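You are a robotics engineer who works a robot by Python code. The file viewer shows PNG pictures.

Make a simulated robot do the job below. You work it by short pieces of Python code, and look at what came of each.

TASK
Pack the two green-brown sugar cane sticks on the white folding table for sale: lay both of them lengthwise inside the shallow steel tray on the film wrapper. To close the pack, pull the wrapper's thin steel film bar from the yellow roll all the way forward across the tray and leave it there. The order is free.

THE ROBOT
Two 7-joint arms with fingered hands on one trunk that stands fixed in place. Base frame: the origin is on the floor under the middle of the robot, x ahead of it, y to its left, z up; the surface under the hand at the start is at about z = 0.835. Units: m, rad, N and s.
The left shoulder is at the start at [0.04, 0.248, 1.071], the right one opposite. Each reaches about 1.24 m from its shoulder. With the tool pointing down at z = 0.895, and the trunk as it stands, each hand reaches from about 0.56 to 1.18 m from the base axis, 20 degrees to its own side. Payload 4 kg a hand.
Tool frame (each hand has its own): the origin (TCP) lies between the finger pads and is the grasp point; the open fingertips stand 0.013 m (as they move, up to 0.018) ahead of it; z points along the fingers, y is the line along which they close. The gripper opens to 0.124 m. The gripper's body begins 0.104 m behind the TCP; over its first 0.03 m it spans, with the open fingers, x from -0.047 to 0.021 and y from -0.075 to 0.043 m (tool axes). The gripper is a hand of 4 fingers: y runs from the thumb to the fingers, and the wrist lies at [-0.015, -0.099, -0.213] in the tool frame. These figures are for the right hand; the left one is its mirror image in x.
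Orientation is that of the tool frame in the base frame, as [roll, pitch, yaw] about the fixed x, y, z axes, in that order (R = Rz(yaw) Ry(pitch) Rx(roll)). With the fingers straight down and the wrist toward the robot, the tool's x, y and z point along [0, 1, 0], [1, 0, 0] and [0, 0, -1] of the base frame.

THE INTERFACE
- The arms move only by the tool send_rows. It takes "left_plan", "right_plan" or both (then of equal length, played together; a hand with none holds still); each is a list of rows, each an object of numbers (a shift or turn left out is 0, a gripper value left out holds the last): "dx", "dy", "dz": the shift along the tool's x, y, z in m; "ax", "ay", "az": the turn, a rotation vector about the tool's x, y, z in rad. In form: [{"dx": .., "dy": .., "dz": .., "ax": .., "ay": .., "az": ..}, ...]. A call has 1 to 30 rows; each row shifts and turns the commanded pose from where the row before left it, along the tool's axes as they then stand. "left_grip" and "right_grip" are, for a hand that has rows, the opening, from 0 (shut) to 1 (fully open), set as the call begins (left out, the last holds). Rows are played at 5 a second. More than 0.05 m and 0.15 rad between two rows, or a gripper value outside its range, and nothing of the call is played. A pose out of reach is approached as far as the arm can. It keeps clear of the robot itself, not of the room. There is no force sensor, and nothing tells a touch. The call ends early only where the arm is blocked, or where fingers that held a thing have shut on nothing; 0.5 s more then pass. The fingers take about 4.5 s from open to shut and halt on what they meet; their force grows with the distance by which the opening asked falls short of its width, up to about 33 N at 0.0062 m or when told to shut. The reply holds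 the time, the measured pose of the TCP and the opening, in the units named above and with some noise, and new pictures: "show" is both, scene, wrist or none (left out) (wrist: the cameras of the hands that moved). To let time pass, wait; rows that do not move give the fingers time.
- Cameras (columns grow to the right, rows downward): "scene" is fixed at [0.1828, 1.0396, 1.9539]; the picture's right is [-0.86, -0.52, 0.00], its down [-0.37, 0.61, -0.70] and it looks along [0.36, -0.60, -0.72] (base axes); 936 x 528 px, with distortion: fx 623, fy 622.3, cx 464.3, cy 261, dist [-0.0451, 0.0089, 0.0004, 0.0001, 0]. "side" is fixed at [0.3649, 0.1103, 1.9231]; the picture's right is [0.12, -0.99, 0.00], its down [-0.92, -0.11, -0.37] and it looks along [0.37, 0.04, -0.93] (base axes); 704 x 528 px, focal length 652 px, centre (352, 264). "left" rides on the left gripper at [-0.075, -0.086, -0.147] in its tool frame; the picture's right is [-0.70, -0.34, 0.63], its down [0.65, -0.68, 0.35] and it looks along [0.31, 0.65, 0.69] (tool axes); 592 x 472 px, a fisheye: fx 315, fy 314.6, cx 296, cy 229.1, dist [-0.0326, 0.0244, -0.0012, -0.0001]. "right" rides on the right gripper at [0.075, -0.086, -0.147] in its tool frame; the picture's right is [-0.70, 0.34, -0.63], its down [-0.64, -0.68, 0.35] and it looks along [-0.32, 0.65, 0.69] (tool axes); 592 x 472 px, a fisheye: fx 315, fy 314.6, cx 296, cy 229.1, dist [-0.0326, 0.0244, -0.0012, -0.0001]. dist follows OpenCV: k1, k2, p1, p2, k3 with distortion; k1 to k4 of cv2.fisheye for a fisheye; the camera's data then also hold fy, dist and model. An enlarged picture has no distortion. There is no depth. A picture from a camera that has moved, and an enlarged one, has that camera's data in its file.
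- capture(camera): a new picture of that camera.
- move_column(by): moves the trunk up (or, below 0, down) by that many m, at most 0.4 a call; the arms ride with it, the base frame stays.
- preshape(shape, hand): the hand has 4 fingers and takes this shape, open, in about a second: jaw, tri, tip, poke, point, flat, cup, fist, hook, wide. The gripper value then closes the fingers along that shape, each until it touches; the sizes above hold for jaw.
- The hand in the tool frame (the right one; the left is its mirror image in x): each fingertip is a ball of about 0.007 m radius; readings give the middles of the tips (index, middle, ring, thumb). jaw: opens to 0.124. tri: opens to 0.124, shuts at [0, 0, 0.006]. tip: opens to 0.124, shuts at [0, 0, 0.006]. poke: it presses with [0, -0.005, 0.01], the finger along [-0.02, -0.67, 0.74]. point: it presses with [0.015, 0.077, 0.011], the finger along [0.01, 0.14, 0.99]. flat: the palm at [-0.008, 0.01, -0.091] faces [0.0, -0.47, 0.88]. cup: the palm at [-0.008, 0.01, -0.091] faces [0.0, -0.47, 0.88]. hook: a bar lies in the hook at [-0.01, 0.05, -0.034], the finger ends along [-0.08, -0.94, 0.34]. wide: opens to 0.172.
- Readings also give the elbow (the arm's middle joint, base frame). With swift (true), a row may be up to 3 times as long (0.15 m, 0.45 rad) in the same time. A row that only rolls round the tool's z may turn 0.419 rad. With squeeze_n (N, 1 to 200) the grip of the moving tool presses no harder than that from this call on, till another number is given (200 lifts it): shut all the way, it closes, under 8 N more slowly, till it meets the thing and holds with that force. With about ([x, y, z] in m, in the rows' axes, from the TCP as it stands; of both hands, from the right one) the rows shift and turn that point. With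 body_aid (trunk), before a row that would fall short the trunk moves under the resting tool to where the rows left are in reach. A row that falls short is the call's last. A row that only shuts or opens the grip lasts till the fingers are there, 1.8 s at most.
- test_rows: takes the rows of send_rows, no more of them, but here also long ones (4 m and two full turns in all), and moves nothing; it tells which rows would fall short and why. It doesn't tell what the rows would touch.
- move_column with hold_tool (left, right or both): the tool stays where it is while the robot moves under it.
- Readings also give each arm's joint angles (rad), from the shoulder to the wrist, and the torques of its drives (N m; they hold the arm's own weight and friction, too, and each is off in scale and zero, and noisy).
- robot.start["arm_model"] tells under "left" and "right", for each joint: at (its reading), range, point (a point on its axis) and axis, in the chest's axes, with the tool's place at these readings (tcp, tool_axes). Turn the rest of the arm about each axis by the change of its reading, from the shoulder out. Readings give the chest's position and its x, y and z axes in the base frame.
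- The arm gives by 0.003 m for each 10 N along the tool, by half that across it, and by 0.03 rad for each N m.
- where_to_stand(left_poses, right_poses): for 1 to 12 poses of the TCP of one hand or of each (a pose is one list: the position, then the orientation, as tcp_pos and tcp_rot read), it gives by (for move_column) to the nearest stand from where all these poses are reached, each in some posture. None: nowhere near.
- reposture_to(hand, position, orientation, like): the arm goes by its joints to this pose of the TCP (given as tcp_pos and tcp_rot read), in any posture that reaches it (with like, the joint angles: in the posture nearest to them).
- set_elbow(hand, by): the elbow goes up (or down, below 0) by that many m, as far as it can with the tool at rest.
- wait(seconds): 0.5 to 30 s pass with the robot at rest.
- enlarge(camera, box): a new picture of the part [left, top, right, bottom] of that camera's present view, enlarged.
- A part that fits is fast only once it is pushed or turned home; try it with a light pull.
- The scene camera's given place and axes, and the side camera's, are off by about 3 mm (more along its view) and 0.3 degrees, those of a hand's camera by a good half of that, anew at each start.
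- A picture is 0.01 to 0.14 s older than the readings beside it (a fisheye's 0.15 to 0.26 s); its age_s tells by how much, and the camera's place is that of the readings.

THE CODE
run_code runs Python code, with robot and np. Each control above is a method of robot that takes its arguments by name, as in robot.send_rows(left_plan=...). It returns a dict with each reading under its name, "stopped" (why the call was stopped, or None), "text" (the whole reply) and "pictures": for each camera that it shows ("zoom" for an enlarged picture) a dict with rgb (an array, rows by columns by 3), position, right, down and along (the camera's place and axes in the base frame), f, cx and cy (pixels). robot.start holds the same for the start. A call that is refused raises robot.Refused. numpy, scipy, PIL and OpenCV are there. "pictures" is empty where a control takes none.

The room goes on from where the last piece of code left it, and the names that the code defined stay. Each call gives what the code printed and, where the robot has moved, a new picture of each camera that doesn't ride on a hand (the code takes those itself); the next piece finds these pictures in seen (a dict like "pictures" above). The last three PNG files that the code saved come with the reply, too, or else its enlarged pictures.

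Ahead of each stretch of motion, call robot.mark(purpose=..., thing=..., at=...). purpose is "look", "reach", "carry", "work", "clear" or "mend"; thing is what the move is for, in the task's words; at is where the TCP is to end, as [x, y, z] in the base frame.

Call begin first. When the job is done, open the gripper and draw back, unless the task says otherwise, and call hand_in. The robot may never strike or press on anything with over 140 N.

Request:
begin()

```text
The code runs in /workdir/runs/start0.
clock: 0.0
left_tcp_pos: [0.5624, 0.42, 1.1268]
left_tcp_rot: [3.141, 0.001, 1.571]
left_grip_width: 0.1236
left_shape: jaw
left_fingertips: [[-0.0076, 0.0689, 0.0054], [0.0088, 0.0697, 0.005], [0.0263, 0.0699, 0.0002], [-0.0008, -0.0691, 0.0008]]
left_joint angles: [1.253, 1.096, -0.316, 2.171, 1.309, -1.957, 0.733]
left_joint torques: [24.14, 13.85, 11.61, -1.63, -0.44, 0.49, 0.19]
left_elbow: [0.2746, 0.7041, 0.9917]
right_tcp_pos: [0.7786, -0.1883, 1.1712]
right_tcp_rot: [3.142, 0.003, 1.571]
right_grip_width: 0.1237
right_shape: jaw
right_fingertips: [[0.0082, 0.069, 0.0052], [-0.0091, 0.069, 0.0049], [-0.0267, 0.0703, 0.0001], [0.0003, -0.0698, 0.0007]]
right_joint angles: [1.798, 0.674, -1.035, 1.717, -1.984, 1.775, -2.26]
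right_joint torques: [33.69, -1.43, 14.28, -5.14, -1.03, -0.66, 0.21]
right_elbow: [0.4606, -0.5488, 1.1241]
trunk travel left (down, up): [-0.234, 0.244]
chest position: [0.0059, 0.0012, 1.0742]
chest axes: [[0.989, -0.0004, -0.1479], [0.0002, 1.0, -0.0014], [0.1479, 0.0014, 0.989]]
at 0 s; pictures: scene, side
```

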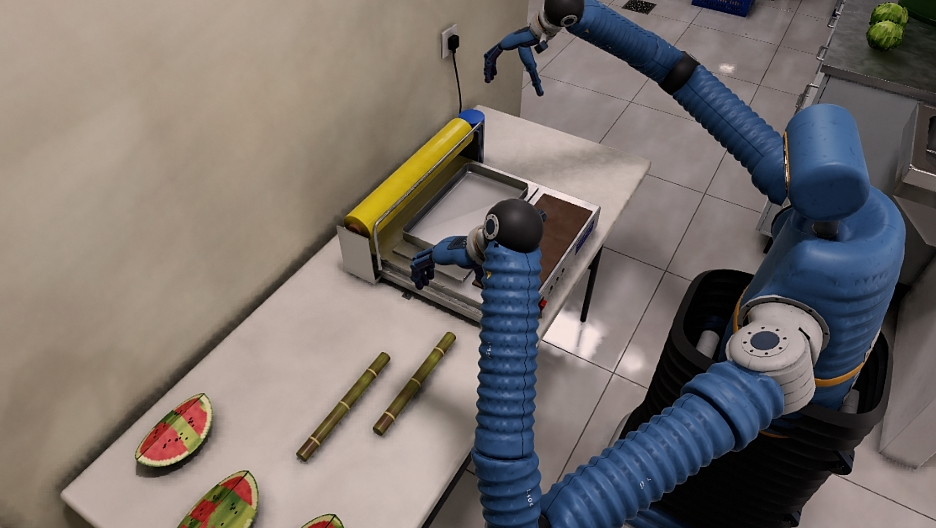

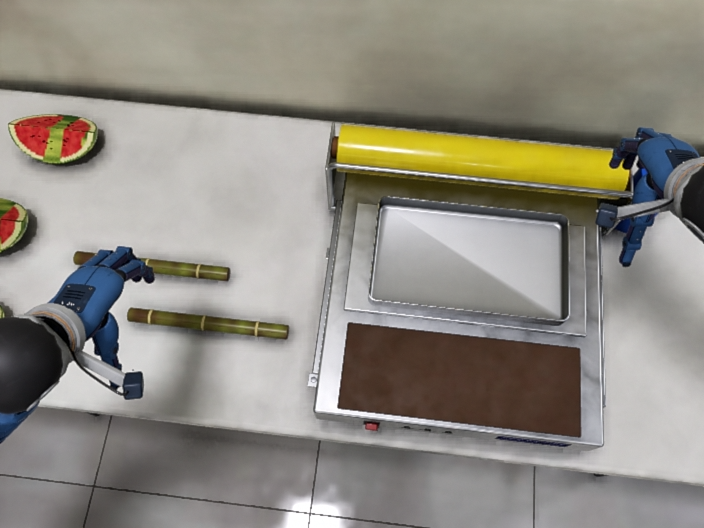

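```python
from PIL import Image
import json
print(robot.start.keys())
print(robot.start['arm_model'])
for k,p in robot.start['pictures'].items():
    print(k,{a:b for a,b in p.items() if a!='rgb'})
def save(p,n): Image.fromarray(np.asarray(p['rgb']).astype('uint8')).save(n)
z1=robot.enlarge(camera='scene',box=[320,90,620,330])['pictures']['zoom']; save(z1,'z1.png')
z2=robot.enlarge(camera='side',box=[290,100,650,470])['pictures']['zoom']; save(z2,'z2.png')
z3=robot.enlarge(camera='scene',box=[325,195,475,325])['pictures']['zoom']; save(z3,'z3.png')
print({a:b for a,b in z1.items() if a!='rgb'}, z1['rgb'].shape)
```

```text
dict_keys(['stopped', 'text', 'clock', 'left_tcp_pos', 'left_tcp_rot', 'left_grip_width', 'left_shape', 'left_fingertips', 'left_joint angles', 'left_joint torques', 'left_elbow', 'right_tcp_pos', 'right_tcp_rot', 'right_grip_width', 'right_shape', 'right_fingertips', 'right_joint angles', 'right_joint torques', 'right_elbow', 'trunk travel left (down, up)', 'chest position', 'chest axes', 'pictures', 'arm_model'])
{'left': {'at': [1.2535, 1.09676, -0.31538, 2.17102, 1.30952, -1.95564, 0.73269], 'range': [[-1.15192, 2.96706], [-0.40143, 2.56563], [-2.56563, 2.56563], [0.03491, 2.51327], [-2.86234, 2.86234], [-2.00713, 2.00713], [-3.00197, 3.00197]], 'point': [[0.0342, 0.1612, 0.0016], [0.0342, 0.2465, 0.0018], [0.1019, 0.3854, -0.0199], [0.2803, 0.7041, -0.0405], [0.3375, 0.6327, 0.0882], [0.4068, 0.4302, 0.3346], [0.4462, 0.4303, 0.2962]], 'axis': [[0.0002, -1.0, -0.0014], [0.3071, -0.0013, 0.9517], [-0.4343, -0.89, 0.139], [0.7098, -0.4331, -0.5556], [-0.2123, 0.6205, -0.7549], [-0.4656, -0.7435, -0.4801], [-0.7166, -0.0016, 0.6975]], 'slides': [False, False, False, False, False, False, False], 'tcp': [0.5372, 0.4155, 0.139], 'tool_axes': [[-0.0013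, 1.0, 0.001], [0.9883, 0.0012, 0.1525], [0.1525, 0.0012, -0.9883]]}, 'right': {'at': [1.79821, 0.67422, -1.03446, 1.71758, -1.98461, 1.77552, -2.26003], 'range': [[-1.15192, 2.96706], [-0.40143, 2.56563], [-2.56563, 2.56563], [0.03491, 2.51327], [-2.86234, 2.86234], [-2.00713, 2.00713], [-3.00197, 3.00197]], 'point': [[0.0343, -0.1643, 0.0012], [0.0343, -0.2496, 0.0011], [0.1529, -0.347, 0.029], [0.4445, -0.5497, 0.1169], [0.5185, -0.4528, 0.2172], [0.6127, -0.2064, 0.4094], [0.6521, -0.2063, 0.371]], 'axis': [[0.0002, -1.0, -0.0014], [0.2304, 0.0014, -0.9731], [0.7603, -0.6244, 0.1791], [-0.5083, -0.4003, 0.7624], [0.2887, 0.7549, 0.5889], [-0.5384, 0.6366, -0.5521], [0.7165, 0.0009, -0.6976]], 'slides': [False, False, False, False, False, False, False], 'tcp': [0.7431, -0.1911, 0.2138], 'tool_axes': [[-0.0001, 1.0, 0.0013], [0.9883, -0.0001, 0.1524], [0.1524, 0.0012, -0.9883]]}}
scene {'position': array([0.1828, 1.0396, 1.9539]), 'right': array([-0.8557, -0.5175,  0.    ]), 'down': array([-0.3704,  0.6124, -0.6984]), 'along': array([ 0.3614, -0.5976, -0.7157]), 'f': 623.0, 'cx': 464.3, 'cy': 261.0, 'fy': 622.3, 'dist': array([-0.0451,  0.0089,  0.0004,  0.0001,  0.    ]), 'model': 'radial', 'age_s': 0.062}
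right {'position': array([ 0.6916, -0.1126,  1.3176]), 'right': array([ 0.337 , -0.6958,  0.6342]), 'down': array([-0.6829, -0.6444, -0.3441]), 'along': array([ 0.6481, -0.3171, -0.6924]), 'f': 315.0, 'cx': 296.0, 'cy': 229.1, 'fy': 314.6, 'dist': array([-0.0326,  0.0244, -0.0012, -0.0001]), 'model': 'fisheye', 'age_s': 0.221}
left {'position': array([0.4777, 0.3448, 1.274 ]), 'right': array([-0.3366, -0.6981, -0.632 ]), 'down': array([-0.6828,  0.6432, -0.3467]), 'along': array([ 0.6485,  0.3148, -0.6931]), 'f': 315.0, 'cx': 296.0, 'cy': 229.1, 'fy': 314.6, 'dist': array([-0.0326,  0.0244, -0.0012, -0.0001]), 'model': 'fisheye', 'age_s': 0.219}
side {'position': array([0.3649, 0.1103, 1.9231]), 'right': array([ 0.1176, -0.9931,  0.    ]), 'down': array([-0.9228, -0.1093, -0.3695]), 'along': array([ 0.3669,  0.0435, -0.9292]), 'f': 652.1, 'cx': 352.0, 'cy': 264.0, 'age_s': 0.061}
{'position': array([0.1828, 1.0396, 1.9539]), 'right': array([-0.8557, -0.5175,  0.    ]), 'down': array([-0.3704,  0.6124, -0.6984]), 'along': array([ 0.3614, -0.5976, -0.7157]), 'f': 1355.6, 'cx': 455.4, 'cy': 374.9, 'age_s': 0.062} (526, 936, 3)
at 0 s; pictures: z1.png, z2.png, z3.png
```

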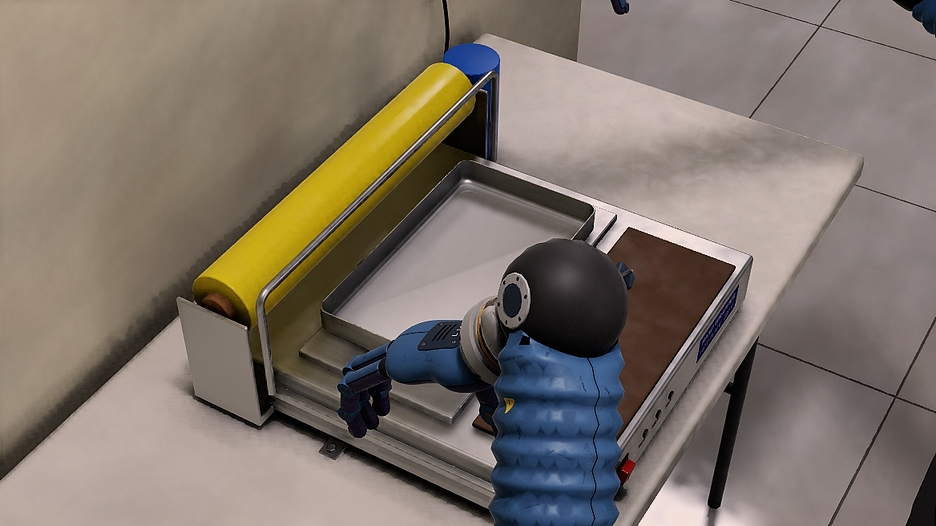

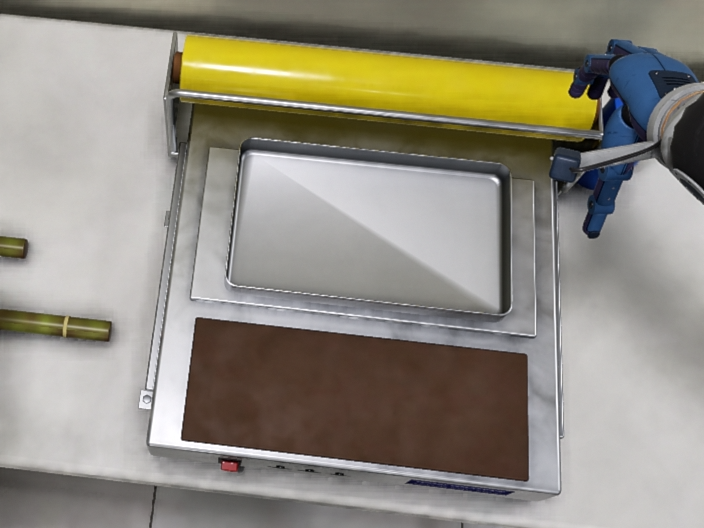

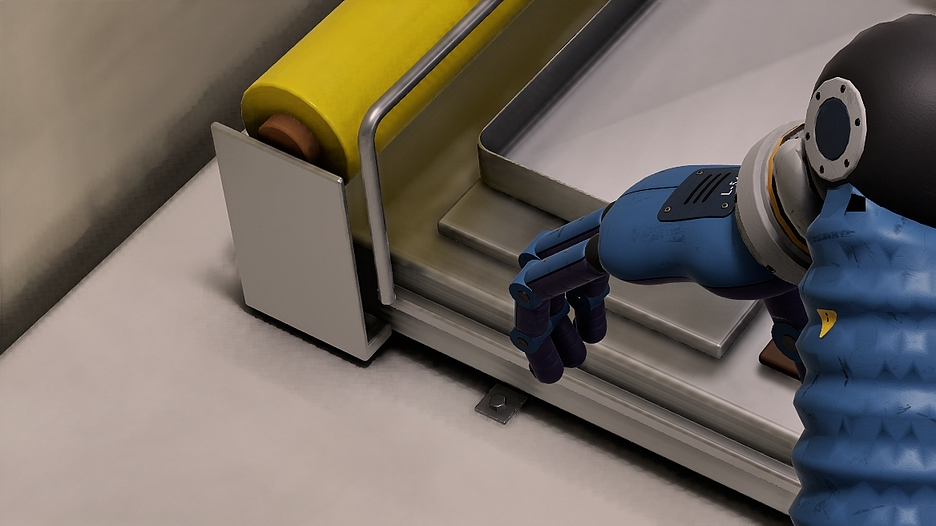

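```python
pl=robot.capture(camera='left')['pictures']['left']; save(pl,'l.png')
pr=robot.capture(camera='right')['pictures']['right']; save(pr,'r.png')
z4=robot.enlarge(camera='side',box=[295,110,425,240])['pictures']['zoom']; save(z4,'z4.png')
```

```text
at 0 s; pictures: l.png, r.png, z4.png
```

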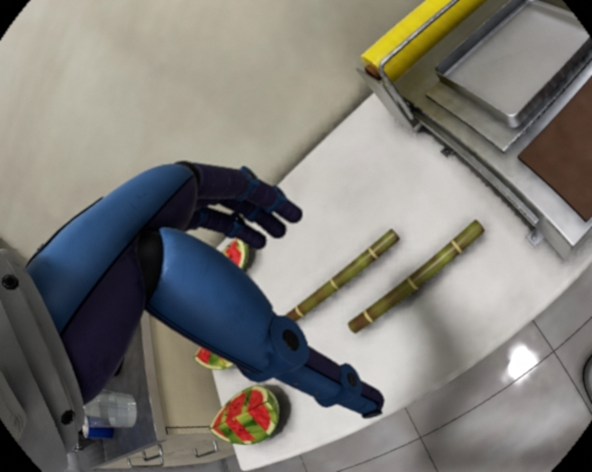

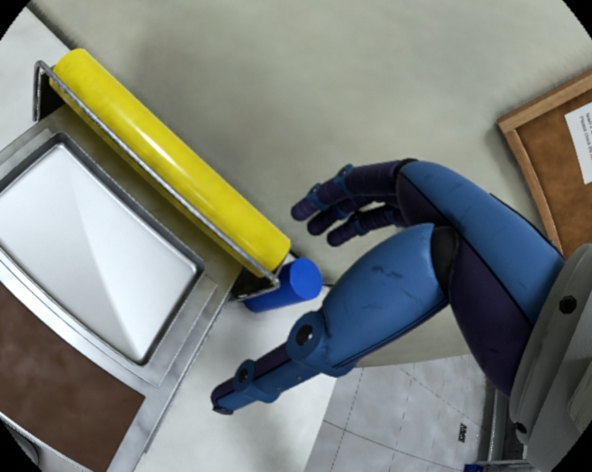

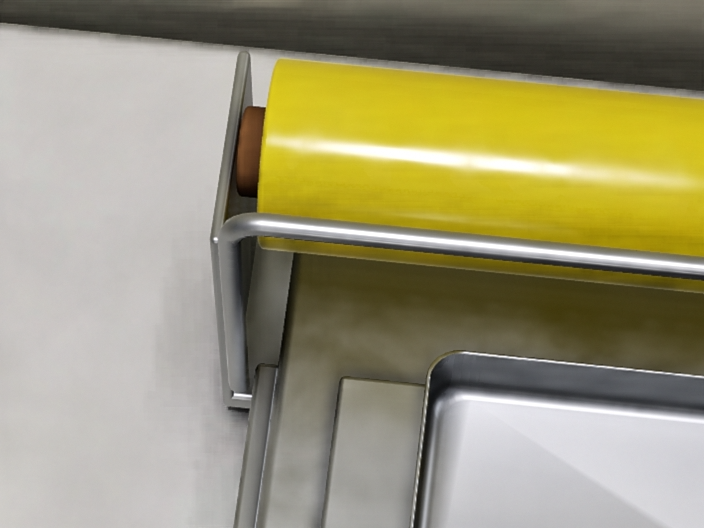

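```python
z5=robot.enlarge(camera='scene',box=[350,250,440,310])['pictures']['zoom']; save(z5,'z5.png')
z6=robot.enlarge(camera='left',box=[350,40,590,270])['pictures']['zoom']; save(z6,'z6.png')
z7=robot.enlarge(camera='right',box=[130,220,330,470])['pictures']['zoom']; save(z7,'z7.png')
```

```text
at 0 s; pictures: z5.png, z6.png, z7.png
```

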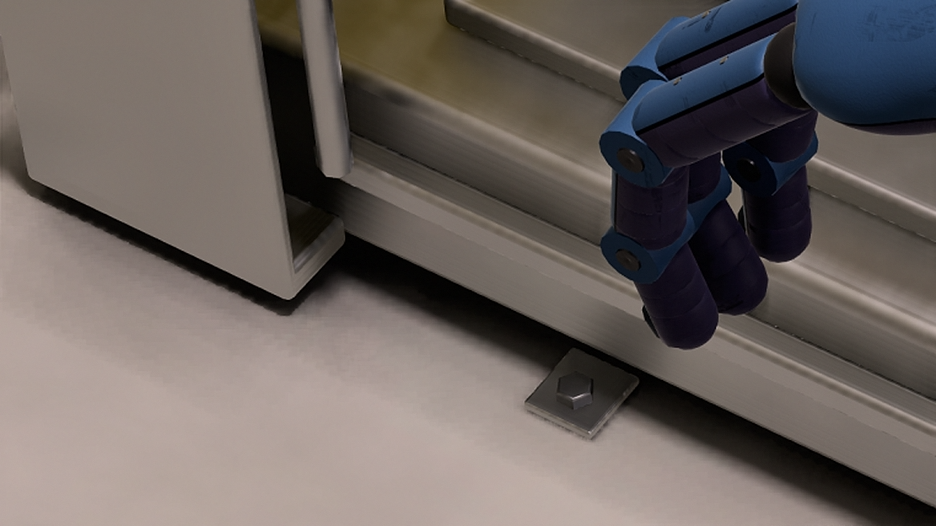

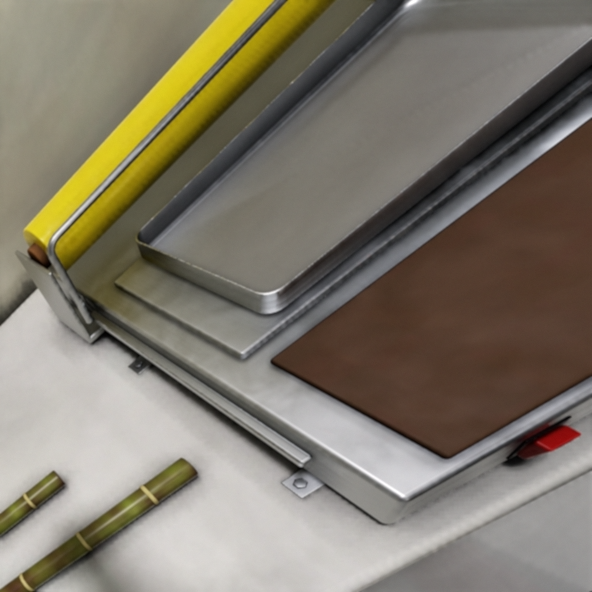

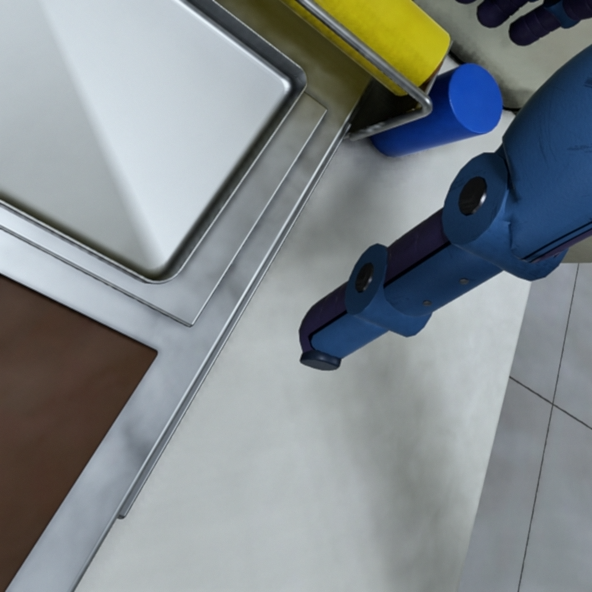

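```python
import cv2
from scipy.spatial.transform import Rotation as Rot
np.set_printoptions(precision=4,suppress=True,linewidth=160)
def ray(p,u,v):
    f=p['f']; fy=p.get('fy',f)
    K=np.array([[f,0,p['cx']],[0,fy,p['cy']],[0,0,1.]])
    pt=np.array([[[u,v]]],float)
    m=p.get('model')
    if m=='fisheye': x,y=cv2.fisheye.undistortPoints(pt,K,np.array(p['dist'],float))[0,0]
    elif m=='radial': x,y=cv2.undistortPoints(pt,K,np.array(p['dist'],float))[0,0]
    else: x,y=(u-p['cx'])/f,(v-p['cy'])/fy
    d=np.array(p['right'])*x+np.array(p['down'])*y+np.array(p['along'])
    return np.array(p['position'],float),d/np.linalg.norm(d)
def proj(p,P):
    P=np.atleast_2d(np.array(P,float))-np.array(p['position'])
    c=np.stack([P@p['right'],P@p['down'],P@p['along']],1)
    f=p['f']; fy=p.get('fy',f)
    K=np.array([[f,0,p['cx']],[0,fy,p['cy']],[0,0,1.]])
    m=p.get('model')
    if m=='fisheye': uv=cv2.fisheye.projectPoints(c[None],np.zeros(3),np.zeros(3),K,np.array(p['dist'],float))[0][0]
    elif m=='radial': uv=cv2.projectPoints(c,np.zeros(3),np.zeros(3),K,np.array(p['dist'],float))[0][:,0]
    else: uv=np.stack([c[:,0]/c[:,2]*f+p['cx'],c[:,1]/c[:,2]*fy+p['cy']],1)
    return uv
def tri(*obs):
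    A=np.zeros((3,3));b=np.zeros(3);rs=[ray(*o) for o in obs]
    for o,d in rs:
        M=np.eye(3)-np.outer(d,d);A+=M;b+=M@o
    P=np.linalg.solve(A,b)
    return P,[round(float(np.linalg.norm(np.cross(P-o,d))),4) for o,d in rs]
def onz(p,u,v,z):
    o,d=ray(p,u,v); return o+d*(z-o[2])/d[2]
def zoom(cam,box,n):
    z=robot.enlarge(camera=cam,box=box)['pictures']['zoom']; save(z,n); return z
a1=zoom('scene',[270,320,480,470],'a1.png')
a2=zoom('side',[60,210,300,390],'a2.png')
a3=zoom('left',[280,190,500,360],'a3.png')
```

```text
at 0 s; pictures: a1.png, a2.png, a3.png
```

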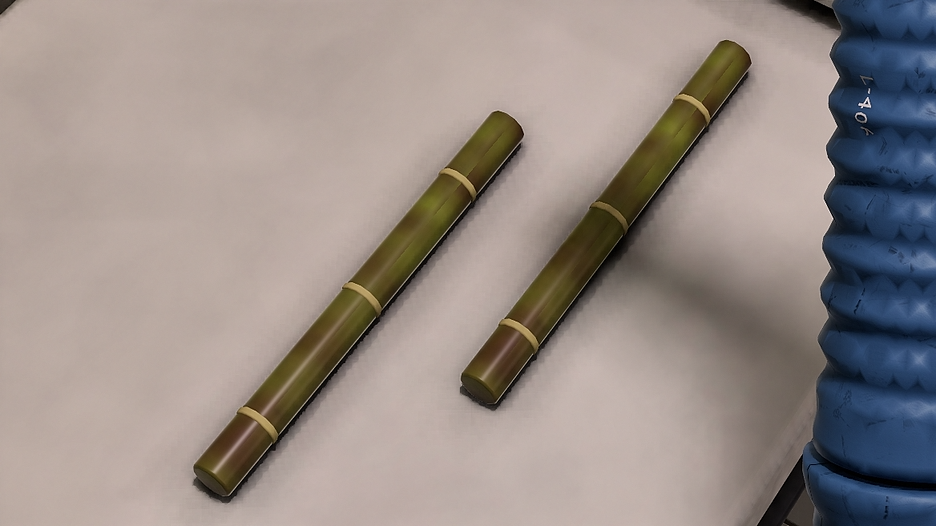

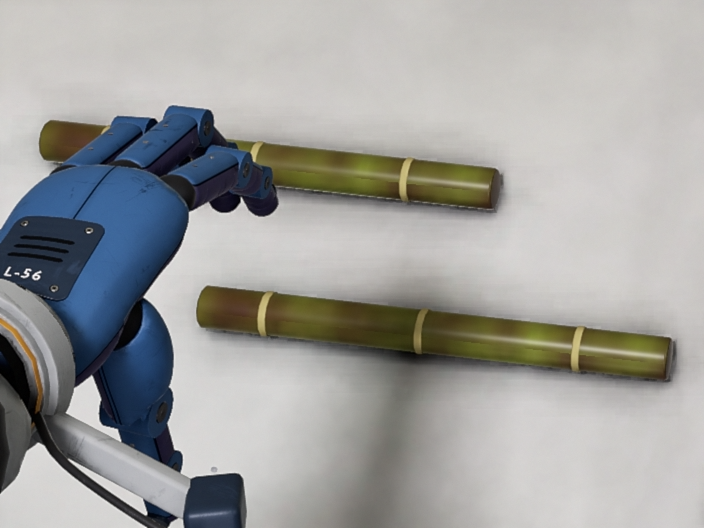

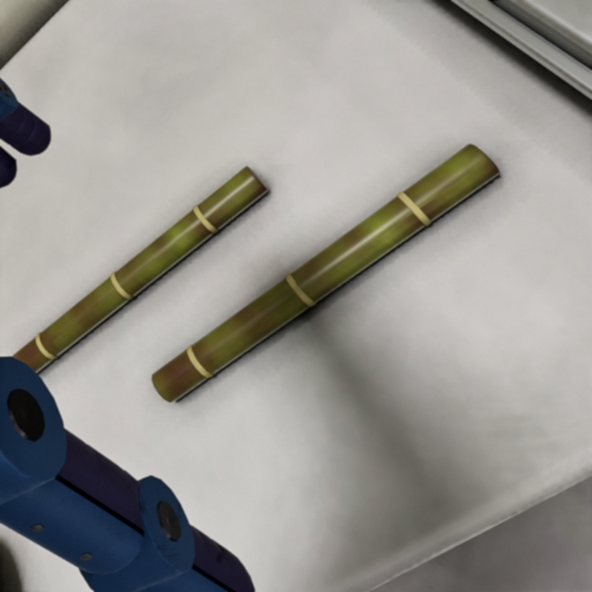

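```python
# stick A (near), B (far); centres of end faces
print('A left', tri((a1,478,389),(a2,201,306),(a3,164,388)))
print('A right', tri((a1,735,55),(a2,670,359),(a3,484,161)))
print('A mid', tri((a1,609,220),(a2,422,331),(a3,303,290)))
print('B left', tri((a1,211,481),(a2,44,140)))
print('B right', tri((a1,507,126),(a2,495,189),(a3,257,179)))
print('B ring', tri((a1,458,186),(a2,408,180),(a3,205,219)))
for n,(u,v) in dict(Al=(201,306),Ar=(670,359),Bl=(44,140),Br=(495,189)).items(): print(n,onz(a2,u,v,0.848))
print('dia',np.linalg.norm(onz(a2,502,319,.848)-onz(a2,497,362,.848)))
# bolt
print('bolt',tri((z5,574,388),(z6,139,365)))
print('bolt2',tri((z2,146,399),(z6,301,483)))
b1=zoom('side',[355,180,595,345],'b1.png')
b2=zoom('scene',[390,150,550,260],'b2.png')
b3=zoom('right',[0,40,300,390],'b3.png')
```

```text
A left (array([0.6801, 0.568 , 0.753 ]), [0.0039, 0.0033, 0.002])
A right (array([0.6814, 0.2685, 0.7502]), [0.0045, 0.0036, 0.0025])
A mid (array([0.6801, 0.4257, 0.7526]), [0.004, 0.0027, 0.0014])
B left (array([0.7789, 0.6994, 0.7562]), [0.0031, 0.0031])
B right (array([0.7818, 0.3995, 0.7508]), [0.0043, 0.0033, 0.0015])
B ring (array([0.7804, 0.4563, 0.7535]), [0.0036, 0.0033, 0.0006])
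Al [0.6516 0.5317 0.848 ]
Ar [0.6522 0.2534 0.848 ]
Bl [0.7433 0.652  0.848 ]
Br [0.7442 0.3741 0.848 ]
dia 0.026012238386359847
bolt (array([0.8568, 0.2074, 0.7387]), [0.0036, 0.0036])
bolt2 (array([0.5988, 0.2095, 0.7448]), [0.0014, 0.0014])
at 0 s; pictures: b1.png, b2.png, b3.png
```

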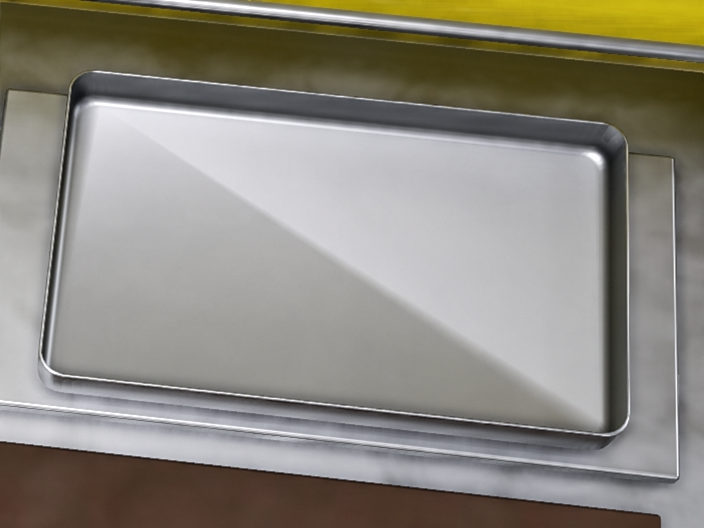

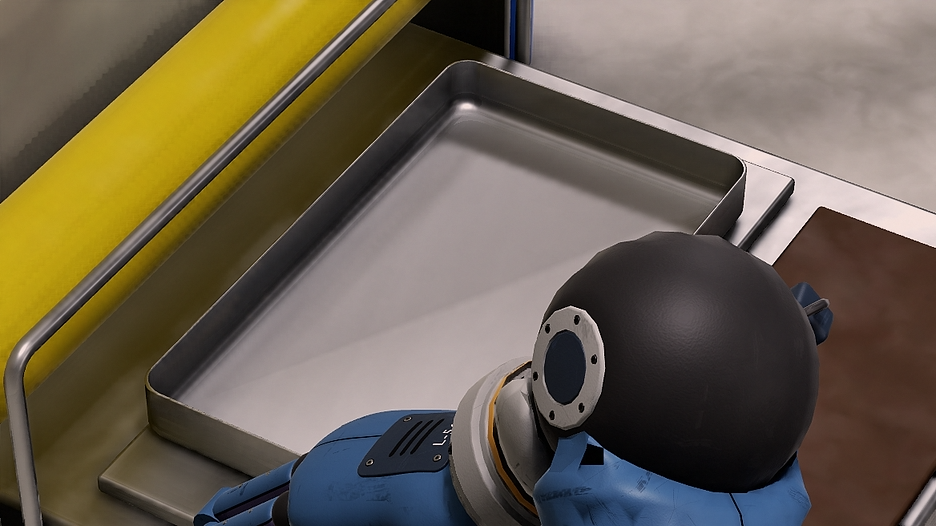

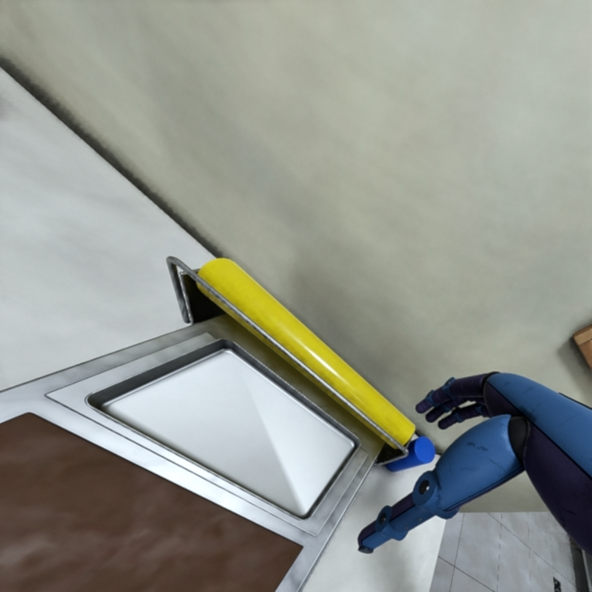

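```python
print('tray far-left rim',tri((b1,76,77),(b2,147,381),(z6,138,238)))
print('tray far-right rim',tri((b1,621,129),(b2,463,61),(z7,305,78)))
print('tray near-right rim',tri((b1,623,430),(b2,745,165),(z7,158,282)))
print('tray near-left rim',tri((b1,45,368),(z6,269,293),(b3,86,400)))
print('plat far-left',tri((b1,7,90),(b2,98,478),(z6,115,279)))
print('plat near-right',tri((b1,679,478),(b2,793,179),(z7,191,325)))
print('plat far-right',tri((b1,674,157),(z7,326,111)))
print('plat near-left',tri((z2,191,298),(z6,244,355),(b3,45,394)))
print('brown far-right',tri((b1,660,515),(b2,821,206),(z7,157,351)))
print('brown far-left',tri((z2,196,318),(z6,271,362),(b3,29,412)))
print('brown near-left',tri((z2,181,440),(z6,447,459)))
print('brown near-right',tri((z2,528,480),(z1,735,266)))
print('bar left corner',tri((z4,236,228),(z3,369,125),(z6,53,240),(b3,171,260)))
print('bar right corner',tri((z2,600,137),(z1,494,75),(z7,428,108),(b3,406,454)))
print('bar foot left',tri((z5,336,170),(z6,88,320),(z4,238,388)))
print('rail end left',tri((z2,150,389),(z6,304,459)))
print('rail end right',tri((z2,563,437),(z7,122,517)))
c1=zoom('side',[560,130,680,250],'c1.png')
c2=zoom('scene',[435,95,515,175],'c2.png')
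c3=zoom('right',[200,210,340,330],'c3.png')
```

```text
tray far-left rim (array([0.9171, 0.1223, 0.8691]), [0.0032, 0.0055, 0.0024])
tray far-right rim (array([ 0.9159, -0.2052,  0.8751]), [0.0048, 0.0038, 0.0039])
tray near-right rim (array([ 0.7252, -0.2035,  0.8768]), [0.007, 0.0038, 0.0048])
tray near-left rim (array([0.7251, 0.1234, 0.8717]), [0.0036, 0.0011, 0.0025])
plat far-left (array([0.9215, 0.1656, 0.8349]), [0.004, 0.004, 0.0021])
plat near-right (array([ 0.7138, -0.2495,  0.8384]), [0.0062, 0.0039, 0.0038])
plat far-right (array([ 0.8667, -0.218 ,  0.9422]), [0.002, 0.002])
plat near-left (array([0.711 , 0.1669, 0.836 ]), [0.0033, 0.0017, 0.0045])
brown far-right (array([ 0.691 , -0.2395,  0.8348]), [0.006, 0.0031, 0.0041])
brown far-left (array([0.6885, 0.1579, 0.8303]), [0.0034, 0.0008, 0.0036])
brown near-left (array([0.5407, 0.1554, 0.8217]), [0.0015, 0.0015])
brown near-right (array([ 0.5439, -0.2439,  0.8308]), [0.0044, 0.0044])
bar left corner (array([0.9246, 0.2118, 0.954 ]), [0.0028, 0.0049, 0.0034, 0.0014])
bar right corner (array([ 0.9255, -0.2931,  0.9522]), [0.0008, 0.0042, 0.0007, 0.0027])
bar foot left (array([0.9273, 0.2168, 0.8046]), [0.0038, 0.0016, 0.0053])
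rail end left (array([0.6034, 0.2026, 0.7915]), [0.0024, 0.0024])
rail end right (array([ 0.6022, -0.2963,  0.7887]), [0.0042, 0.0042])
at 0 s; pictures: c1.png, c2.png, c3.png
```

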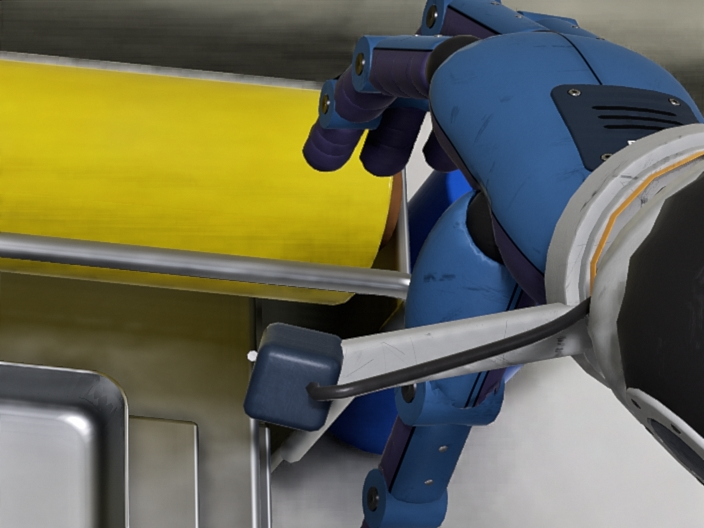

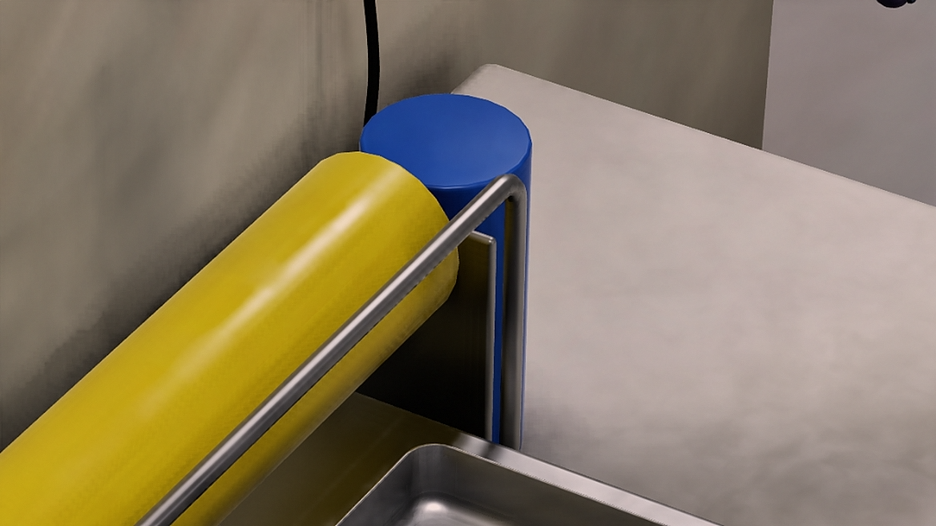

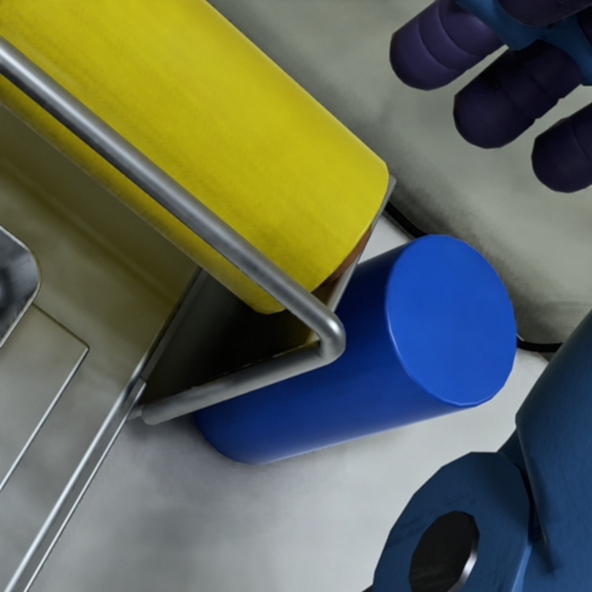

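```python
S=robot.start
def Rof(r): return Rot.from_euler('xyz',r).as_matrix()
def tips(st,h): return np.array(st[h+'_tcp_pos'])+np.array(st[h+'_fingertips'])@Rof(st[h+'_tcp_rot']).T
def draw(p,pts,n,r=0.007):
    im=np.ascontiguousarray(np.asarray(p['rgb']).astype('uint8')).copy()
    for P,uv in zip(pts,proj(p,pts)):
        rr=r*p['f']/((np.array(P)-p['position'])@p['along'])
        cv2.circle(im,(int(round(uv[0])),int(round(uv[1]))),max(1,int(round(rr))),(0,255,0),1)
    Image.fromarray(im).save(n)
print(proj(z5,tips(S,'left')),proj(c1,tips(S,'right')),proj(c3,tips(S,'right')))
draw(z5,tips(S,'left'),'d1.png');draw(c1,tips(S,'right'),'d2.png');draw(c3,tips(S,'right'),'d3.png')
```

```text
[[ 789.6435  246.323 ]
 [ 742.7013  293.6013]
 [ 693.2835  331.9356]
 [1354.6185  518.1316]] [[313.687  146.9358]
 [371.9628 152.2013]
 [437.2604 146.1894]
 [361.7707 566.0497]] [[427.9281  60.2077]
 [493.2394 120.6427]
 [575.5008 167.0361]
 [ 90.4766 916.8398]]
at 0 s; pictures: d1.png, d2.png, d3.png
```

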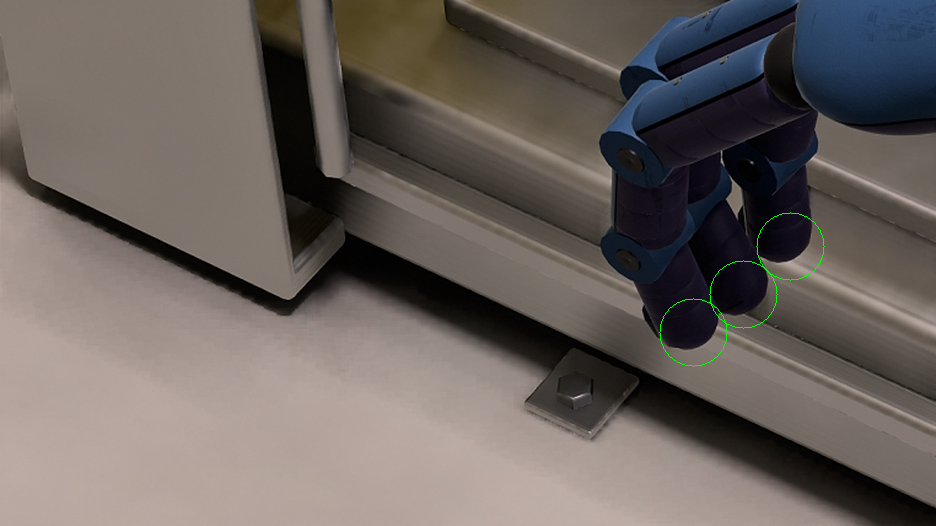

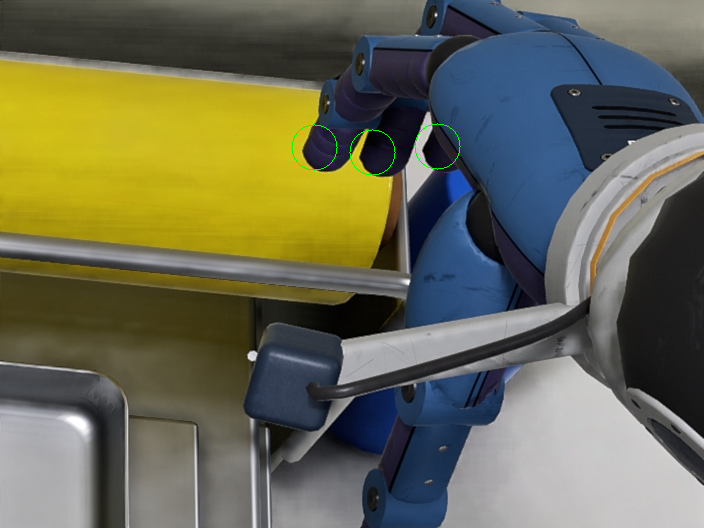

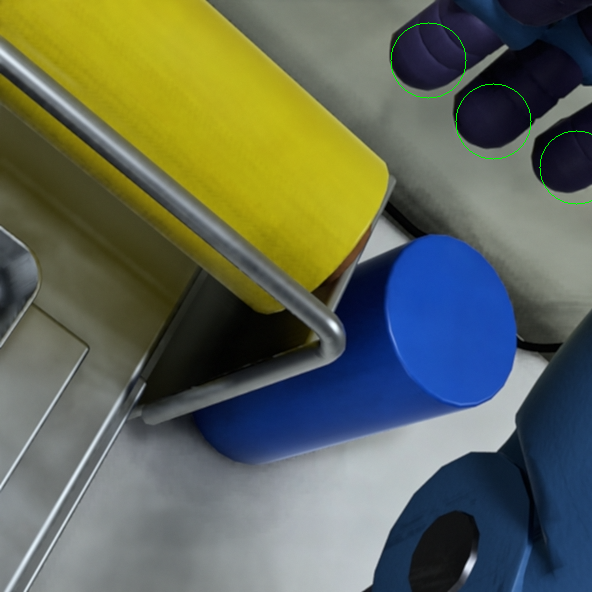

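```python
from scipy.optimize import least_squares
camof={}
for n,l in dict(scene=[z1,z3,z5,a1,b2,c2],side=[z2,z4,a2,b1,c1],left=[z6,a3],right=[z7,b3,c3]).items():
    for p in l: p['cam']=n
PTS={
'Al':[(a1,478,389),(a2,201,306),(a3,164,388)],
'Ar':[(a1,735,55),(a2,670,359),(a3,484,161)],
'Am':[(a1,609,220),(a2,422,331),(a3,303,290)],
'Bl':[(a1,211,481),(a2,44,140)],
'Br':[(a1,507,126),(a2,495,189),(a3,257,179)],
'Bg':[(a1,458,186),(a2,408,180),(a3,205,219)],
'bolt1':[(z5,574,388),(z6,139,365)],'bolt2':[(z2,146,399),(z6,301,483)],
'tFL':[(b1,76,77),(b2,147,381),(z6,138,238)],
'tFR':[(b1,621,129),(b2,463,61),(z7,305,78)],
'tNR':[(b1,623,430),(b2,745,165),(z7,158,282)],
'tNL':[(b1,45,368),(z6,269,293),(b3,86,400)],
'pFL':[(b1,7,90),(b2,98,478),(z6,115,279)],
'pNR':[(b1,679,478),(b2,793,179),(z7,191,325)],
'pFR':[(b1,674,157),(z7,326,111)],
'pNL':[(z2,191,298),(z6,244,355),(b3,45,394),(z3,720,346)],
'bFR':[(b1,660,515),(b2,821,206),(z7,157,351)],
'bFL':[(z2,196,318),(z6,271,362),(b3,29,412)],
'bNL':[(z2,181,440),(z6,447,459)],
'bNR':[(z2,528,480),(z1,735,266)],
'barL':[(z4,236,228),(z3,369,125),(z6,53,240),(b3,171,260)],
'barR':[(c2,512,187),(c3,331,335)],
'railL':[(z2,150,389),(z6,304,459)],'railR':[(z2,563,437),(z7,122,517)],
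}
groups=[['Al','Ar','Am','Bl','Br','Bg'],['bolt1','bolt2'],['tFL','tFR','tNR','tNL'],['pFL','pNR','pFR','pNL'],['bFR','bFL','bNL','bNR'],['barL','barR'],['railL','railR']]
tl,tr=tips(S,'left'),tips(S,'right')
known=[(tl[0],z5,781,232),(tl[1],z5,735,283),(tl[2],z5,686,318),(tr[0],c1,326,149),(tr[1],c1,384,154)]
cams=['scene','side','left','right']
def corr(p,x):
    q=dict(p);R=Rot.from_rotvec(x[3:6]).as_matrix()
    q['position']=np.array(p['position'])+x[:3]
    for k in('right','down','along'): q[k]=R@np.array(p[k])
    return q
names=list(PTS)
x0=np.concatenate([np.zeros(24)]+[tri(*PTS[n])[0] for n in names])
def res(x):
    r=[];C={c:x[6*i:6*i+6] for i,c in enumerate(cams)}
    P={n:x[24+3*i:27+3*i] for i,n in enumerate(names)}
    for c in cams:
        s=1 if c in('scene','side') else .6
        r+=list(C[c][:3]/(.003*s))+list(C[c][3:]/(.004*s))
    for n in names:
        for p,u,v in PTS[n]:
            o,d=ray(corr(p,C[p['cam']]),u,v); r+=list(np.cross(P[n]-o,d)/.001)
    for Q,p,u,v in known:
        o,d=ray(corr(p,C[p['cam']]),u,v); r+=list(np.cross(Q-o,d)/.002)
    for g in groups:
        zs=np.array([P[n][2] for n in g]); r+=list((zs-zs.mean())/.0007)
    return np.array(r)
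sol=least_squares(res,x0,loss='soft_l1')
CC={c:sol.x[6*i:6*i+6] for i,c in enumerate(cams)}
PP={n:sol.x[24+3*i:27+3*i] for i,n in enumerate(names)}
print(CC)
def cr(p,cam=None): return corr(p,CC[cam or p['cam']])
for n in names: print(n,PP[n],tri(*[(cr(p),u,v) for p,u,v in PTS[n]])[1])
def fitcyl(obs,x0):
    def f(x):
        r=[]
        for p,u,v in obs:
            o,d=ray(cr(p),u,v); ax=np.array([0,1.,0]); n=np.cross(d,ax);n/=np.linalg.norm(n)
            r.append(abs((np.array([x[0],0,x[1]])-o)@n)-x[2])
        return np.array(r)
    s=least_squares(f,x0); return s.x,s.fun
print('roll',fitcyl([(z4,290,60),(z4,700,97),(z4,280,251),(z4,700,291),(c3,212,2),(c3,380,158),(c3,2,106),(c3,245,303),(c2,10,450),(c2,315,167),(z3,255,80),(z3,328,2),(c1,5,57),(c1,5,272)],[1.0,.92,.045]))
print('bar',fitcyl([(z4,300,215),(z4,300,238),(z4,700,255),(z4,700,279),(c3,2,37),(c3,2,75),(c3,300,284),(c3,282,303),(c2,138,523),(c2,171,523),(c2,450,221),(c2,470,236),(z3,483,1),(z3,503,1)],[.925,.958,.006]))
```

```text
{'scene': array([-0.0008,  0.0009,  0.    ,  0.0017,  0.0008, -0.0028]), 'side': array([ 0.0042,  0.0018, -0.0051,  0.0015, -0.0004, -0.0023]), 'left': array([ 0.001 ,  0.0006,  0.0002,  0.0004, -0.0002,  0.0014]), 'right': array([-0.0007, -0.0035,  0.0014, -0.0008,  0.0001,  0.0003])}
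Al [0.6815 0.5694 0.751 ] [0.0001, 0.0014, 0.0014]
Ar [0.6815 0.2703 0.7508] [0.0007, 0.001, 0.0016]
Am [0.6811 0.427  0.751 ] [0.0002, 0.001, 0.0009]
Bl [0.7816 0.7005 0.7512] [0.0003, 0.0003]
Br [0.782  0.4008 0.7509] [0.0003, 0.0009, 0.0011]
Bg [0.7818 0.4574 0.7512] [0.0004, 0.0007, 0.0008]
bolt1 [0.8511 0.2117 0.745 ] [0.001, 0.001]
bolt2 [0.6013 0.2113 0.7452] [0.0001, 0.0001]
tFL [0.9154 0.1245 0.8703] [0.0004, 0.0015, 0.0011]
tFR [ 0.9167 -0.207   0.8703] [0.0009, 0.0003, 0.0006]
tNR [ 0.7256 -0.2057  0.8704] [0.0018, 0.0005, 0.0015]
tNL [0.7267 0.1238 0.8701] [0.0011, 0.0017, 0.0007]
pFL [0.9208 0.1673 0.834 ] [0.0012, 0.002, 0.0027]
pNR [ 0.7136 -0.251   0.8338] [0.0005, 0.0002, 0.0003]
pFR [ 0.9203 -0.2513  0.834 ] [0.0006, 0.0006]
pNL [0.7128 0.1672 0.834 ] [0.0005, 0.0011, 0.0013, 0.0003]
bFR [ 0.691  -0.2416  0.8287] [0.0002, 0.0006, 0.0007]
bFL [0.6901 0.1584 0.8285] [0.0005, 0.0002, 0.0003]
bNL [0.5423 0.1584 0.8285] [0.0002, 0.0002]
bNR [ 0.5428 -0.2407  0.8287] [0.0, 0.0]
barL [0.9256 0.2126 0.9511] [0.0013, 0.0022, 0.0034, 0.0011]
barR [ 0.9268 -0.2948  0.9508] [0.0008, 0.0008]
railL [0.605  0.2047 0.7957] [0.0011, 0.0011]
railR [ 0.6031 -0.2936  0.7958] [0.0003, 0.0003]
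roll (array([0.9833, 0.9179, 0.0413]), array([-0.0009,  0.0004,  0.0006, -0.0005,  0.0006, -0.0006, -0.0002, -0.0003, -0.003 , -0.0013, -0.0007,  0.0046,  0.0009,  0.0004]))
bar (array([0.9311, 0.9482, 0.0048]), array([-0.0004,  0.0004, -0.0004,  0.0006,  0.0007, -0.0005,  0.0011, -0.0011, -0.0003, -0.0002,  0.0004,  0.0006, -0.0012,  0.0002]))
at 0 s; pictures: none, as the robot has not moved
```

```python
e1=zoom('left',[350,0,470,120],'e1.png'); e1['cam']='left'
e2=zoom('scene',[330,195,410,255],'e2.png'); e2['cam']='scene'
e3=zoom('right',[20,35,130,145],'e3.png'); e3['cam']='right'
```

```text
at 0 s; pictures: e1.png, e2.png, e3.png
```

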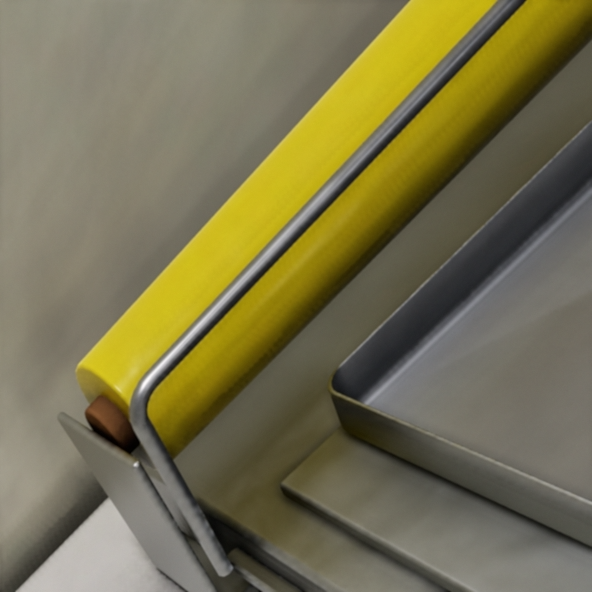

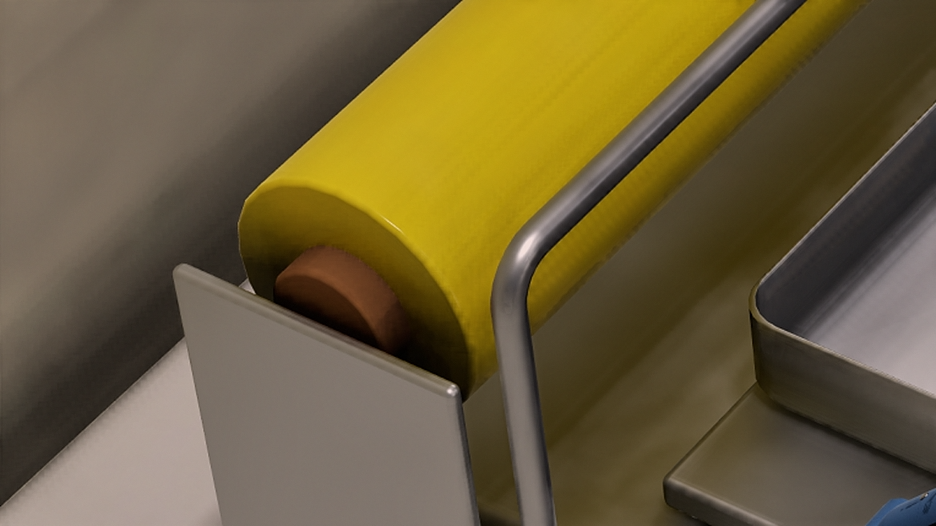

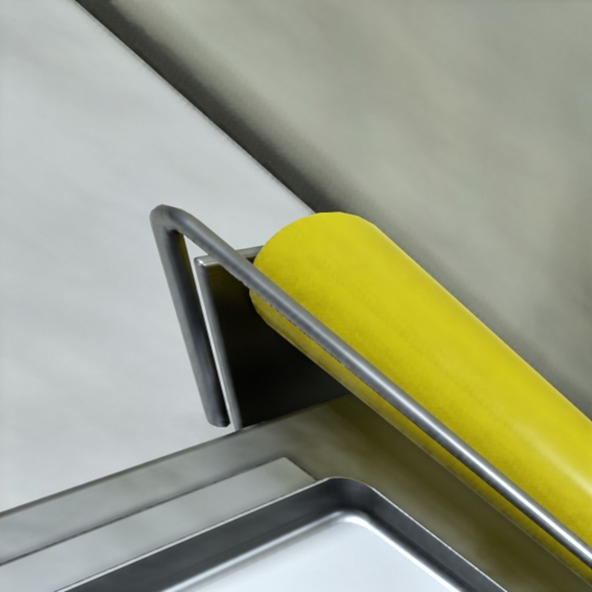

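```python
print('roll',fitcyl([(z4,290,60),(z4,700,97),(z4,280,251),(z4,700,291),(c3,212,2),(c3,380,158),(c3,2,106),(c3,245,303),(c2,315,167),(c1,5,57),(c1,5,272),(e1,409,1),(e1,85,358),(e1,180,452),(e1,590,40),(e2,462,1),(e2,260,186),(e2,540,328),(e2,865,5),(e3,380,229),(e3,590,420)],[1.0,.92,.045]))
print('bar',fitcyl([(z4,300,215),(z4,300,238),(z4,700,255),(z4,700,279),(c3,2,37),(c3,2,75),(c2,138,523),(c2,171,523),(e1,498,1),(e1,526,1),(e1,150,370),(e1,160,385),(e2,757,1),(e2,806,1),(e2,535,215),(e2,556,243)],[.925,.958,.006]))
print('barL',tri((cr(e2),520,257),(cr(e1),141,392),(cr(e3),166,217),(cr(z4),236,228)))
print('foot',tri((cr(z5),336,170),(cr(e1),226,570),(cr(e3),219,420)))
print('footR',tri((cr(c3),150,414),(cr(c1),279,461)))
print('plate corner',tri((cr(e2),454,391),(cr(e1),137,464),(cr(e3),199,261),(cr(z4),214,239)))
print('table back',onz(cr(z4),20,24,.737),onz(cr(e2),10,497,.737))
print(robot.where_to_stand(left_poses=[[0.6815,0.42,0.752,np.pi,0,np.pi/2],[0.782,0.55,0.752,np.pi,0,np.pi/2],[0.85,-0.04,0.85,np.pi,0,np.pi/2],[0.79,-0.04,0.85,np.pi,0,np.pi/2]])['text'])
print(robot.where_to_stand(right_poses=[[0.926,-0.04,0.955,np.pi,0,np.pi/2],[0.6,-0.04,0.955,np.pi,0,np.pi/2]])['text'])
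```

```text
roll (array([0.991 , 0.9061, 0.0419]), array([-0.0014, -0.0001,  0.0009, -0.0002,  0.0018,  0.0006, -0.0004, -0.0004, -0.0004,  0.0004,  0.0008,  0.    , -0.0016,  0.0002, -0.0008, -0.0005, -0.0008,
        0.0003, -0.0005,  0.0012,  0.0007]))
bar (array([0.927 , 0.9541, 0.0047]), array([ 0.0001, -0.0001,  0.0002,  0.0002,  0.0008, -0.0007, -0.0005,  0.0001,  0.0006, -0.0008, -0.0005,  0.0005, -0.0002,  0.0004, -0.0004,  0.0003]))
barL (array([0.9245, 0.2119, 0.9542]), [0.001, 0.001, 0.0014, 0.0015])
foot (array([0.9277, 0.2179, 0.8039]), [0.0008, 0.0005, 0.001])
footR (array([ 1.009 , -0.3618,  0.6288]), [0.002, 0.002])
plate corner (array([0.9437, 0.2267, 0.9078]), [0.0007, 0.0003, 0.0011, 0.0002])
table back [1.1575 0.3646 0.737 ] [1.1584 0.2053 0.737 ]
by: 0.0
by: 0.0
at 0 s; pictures: scene, side
```

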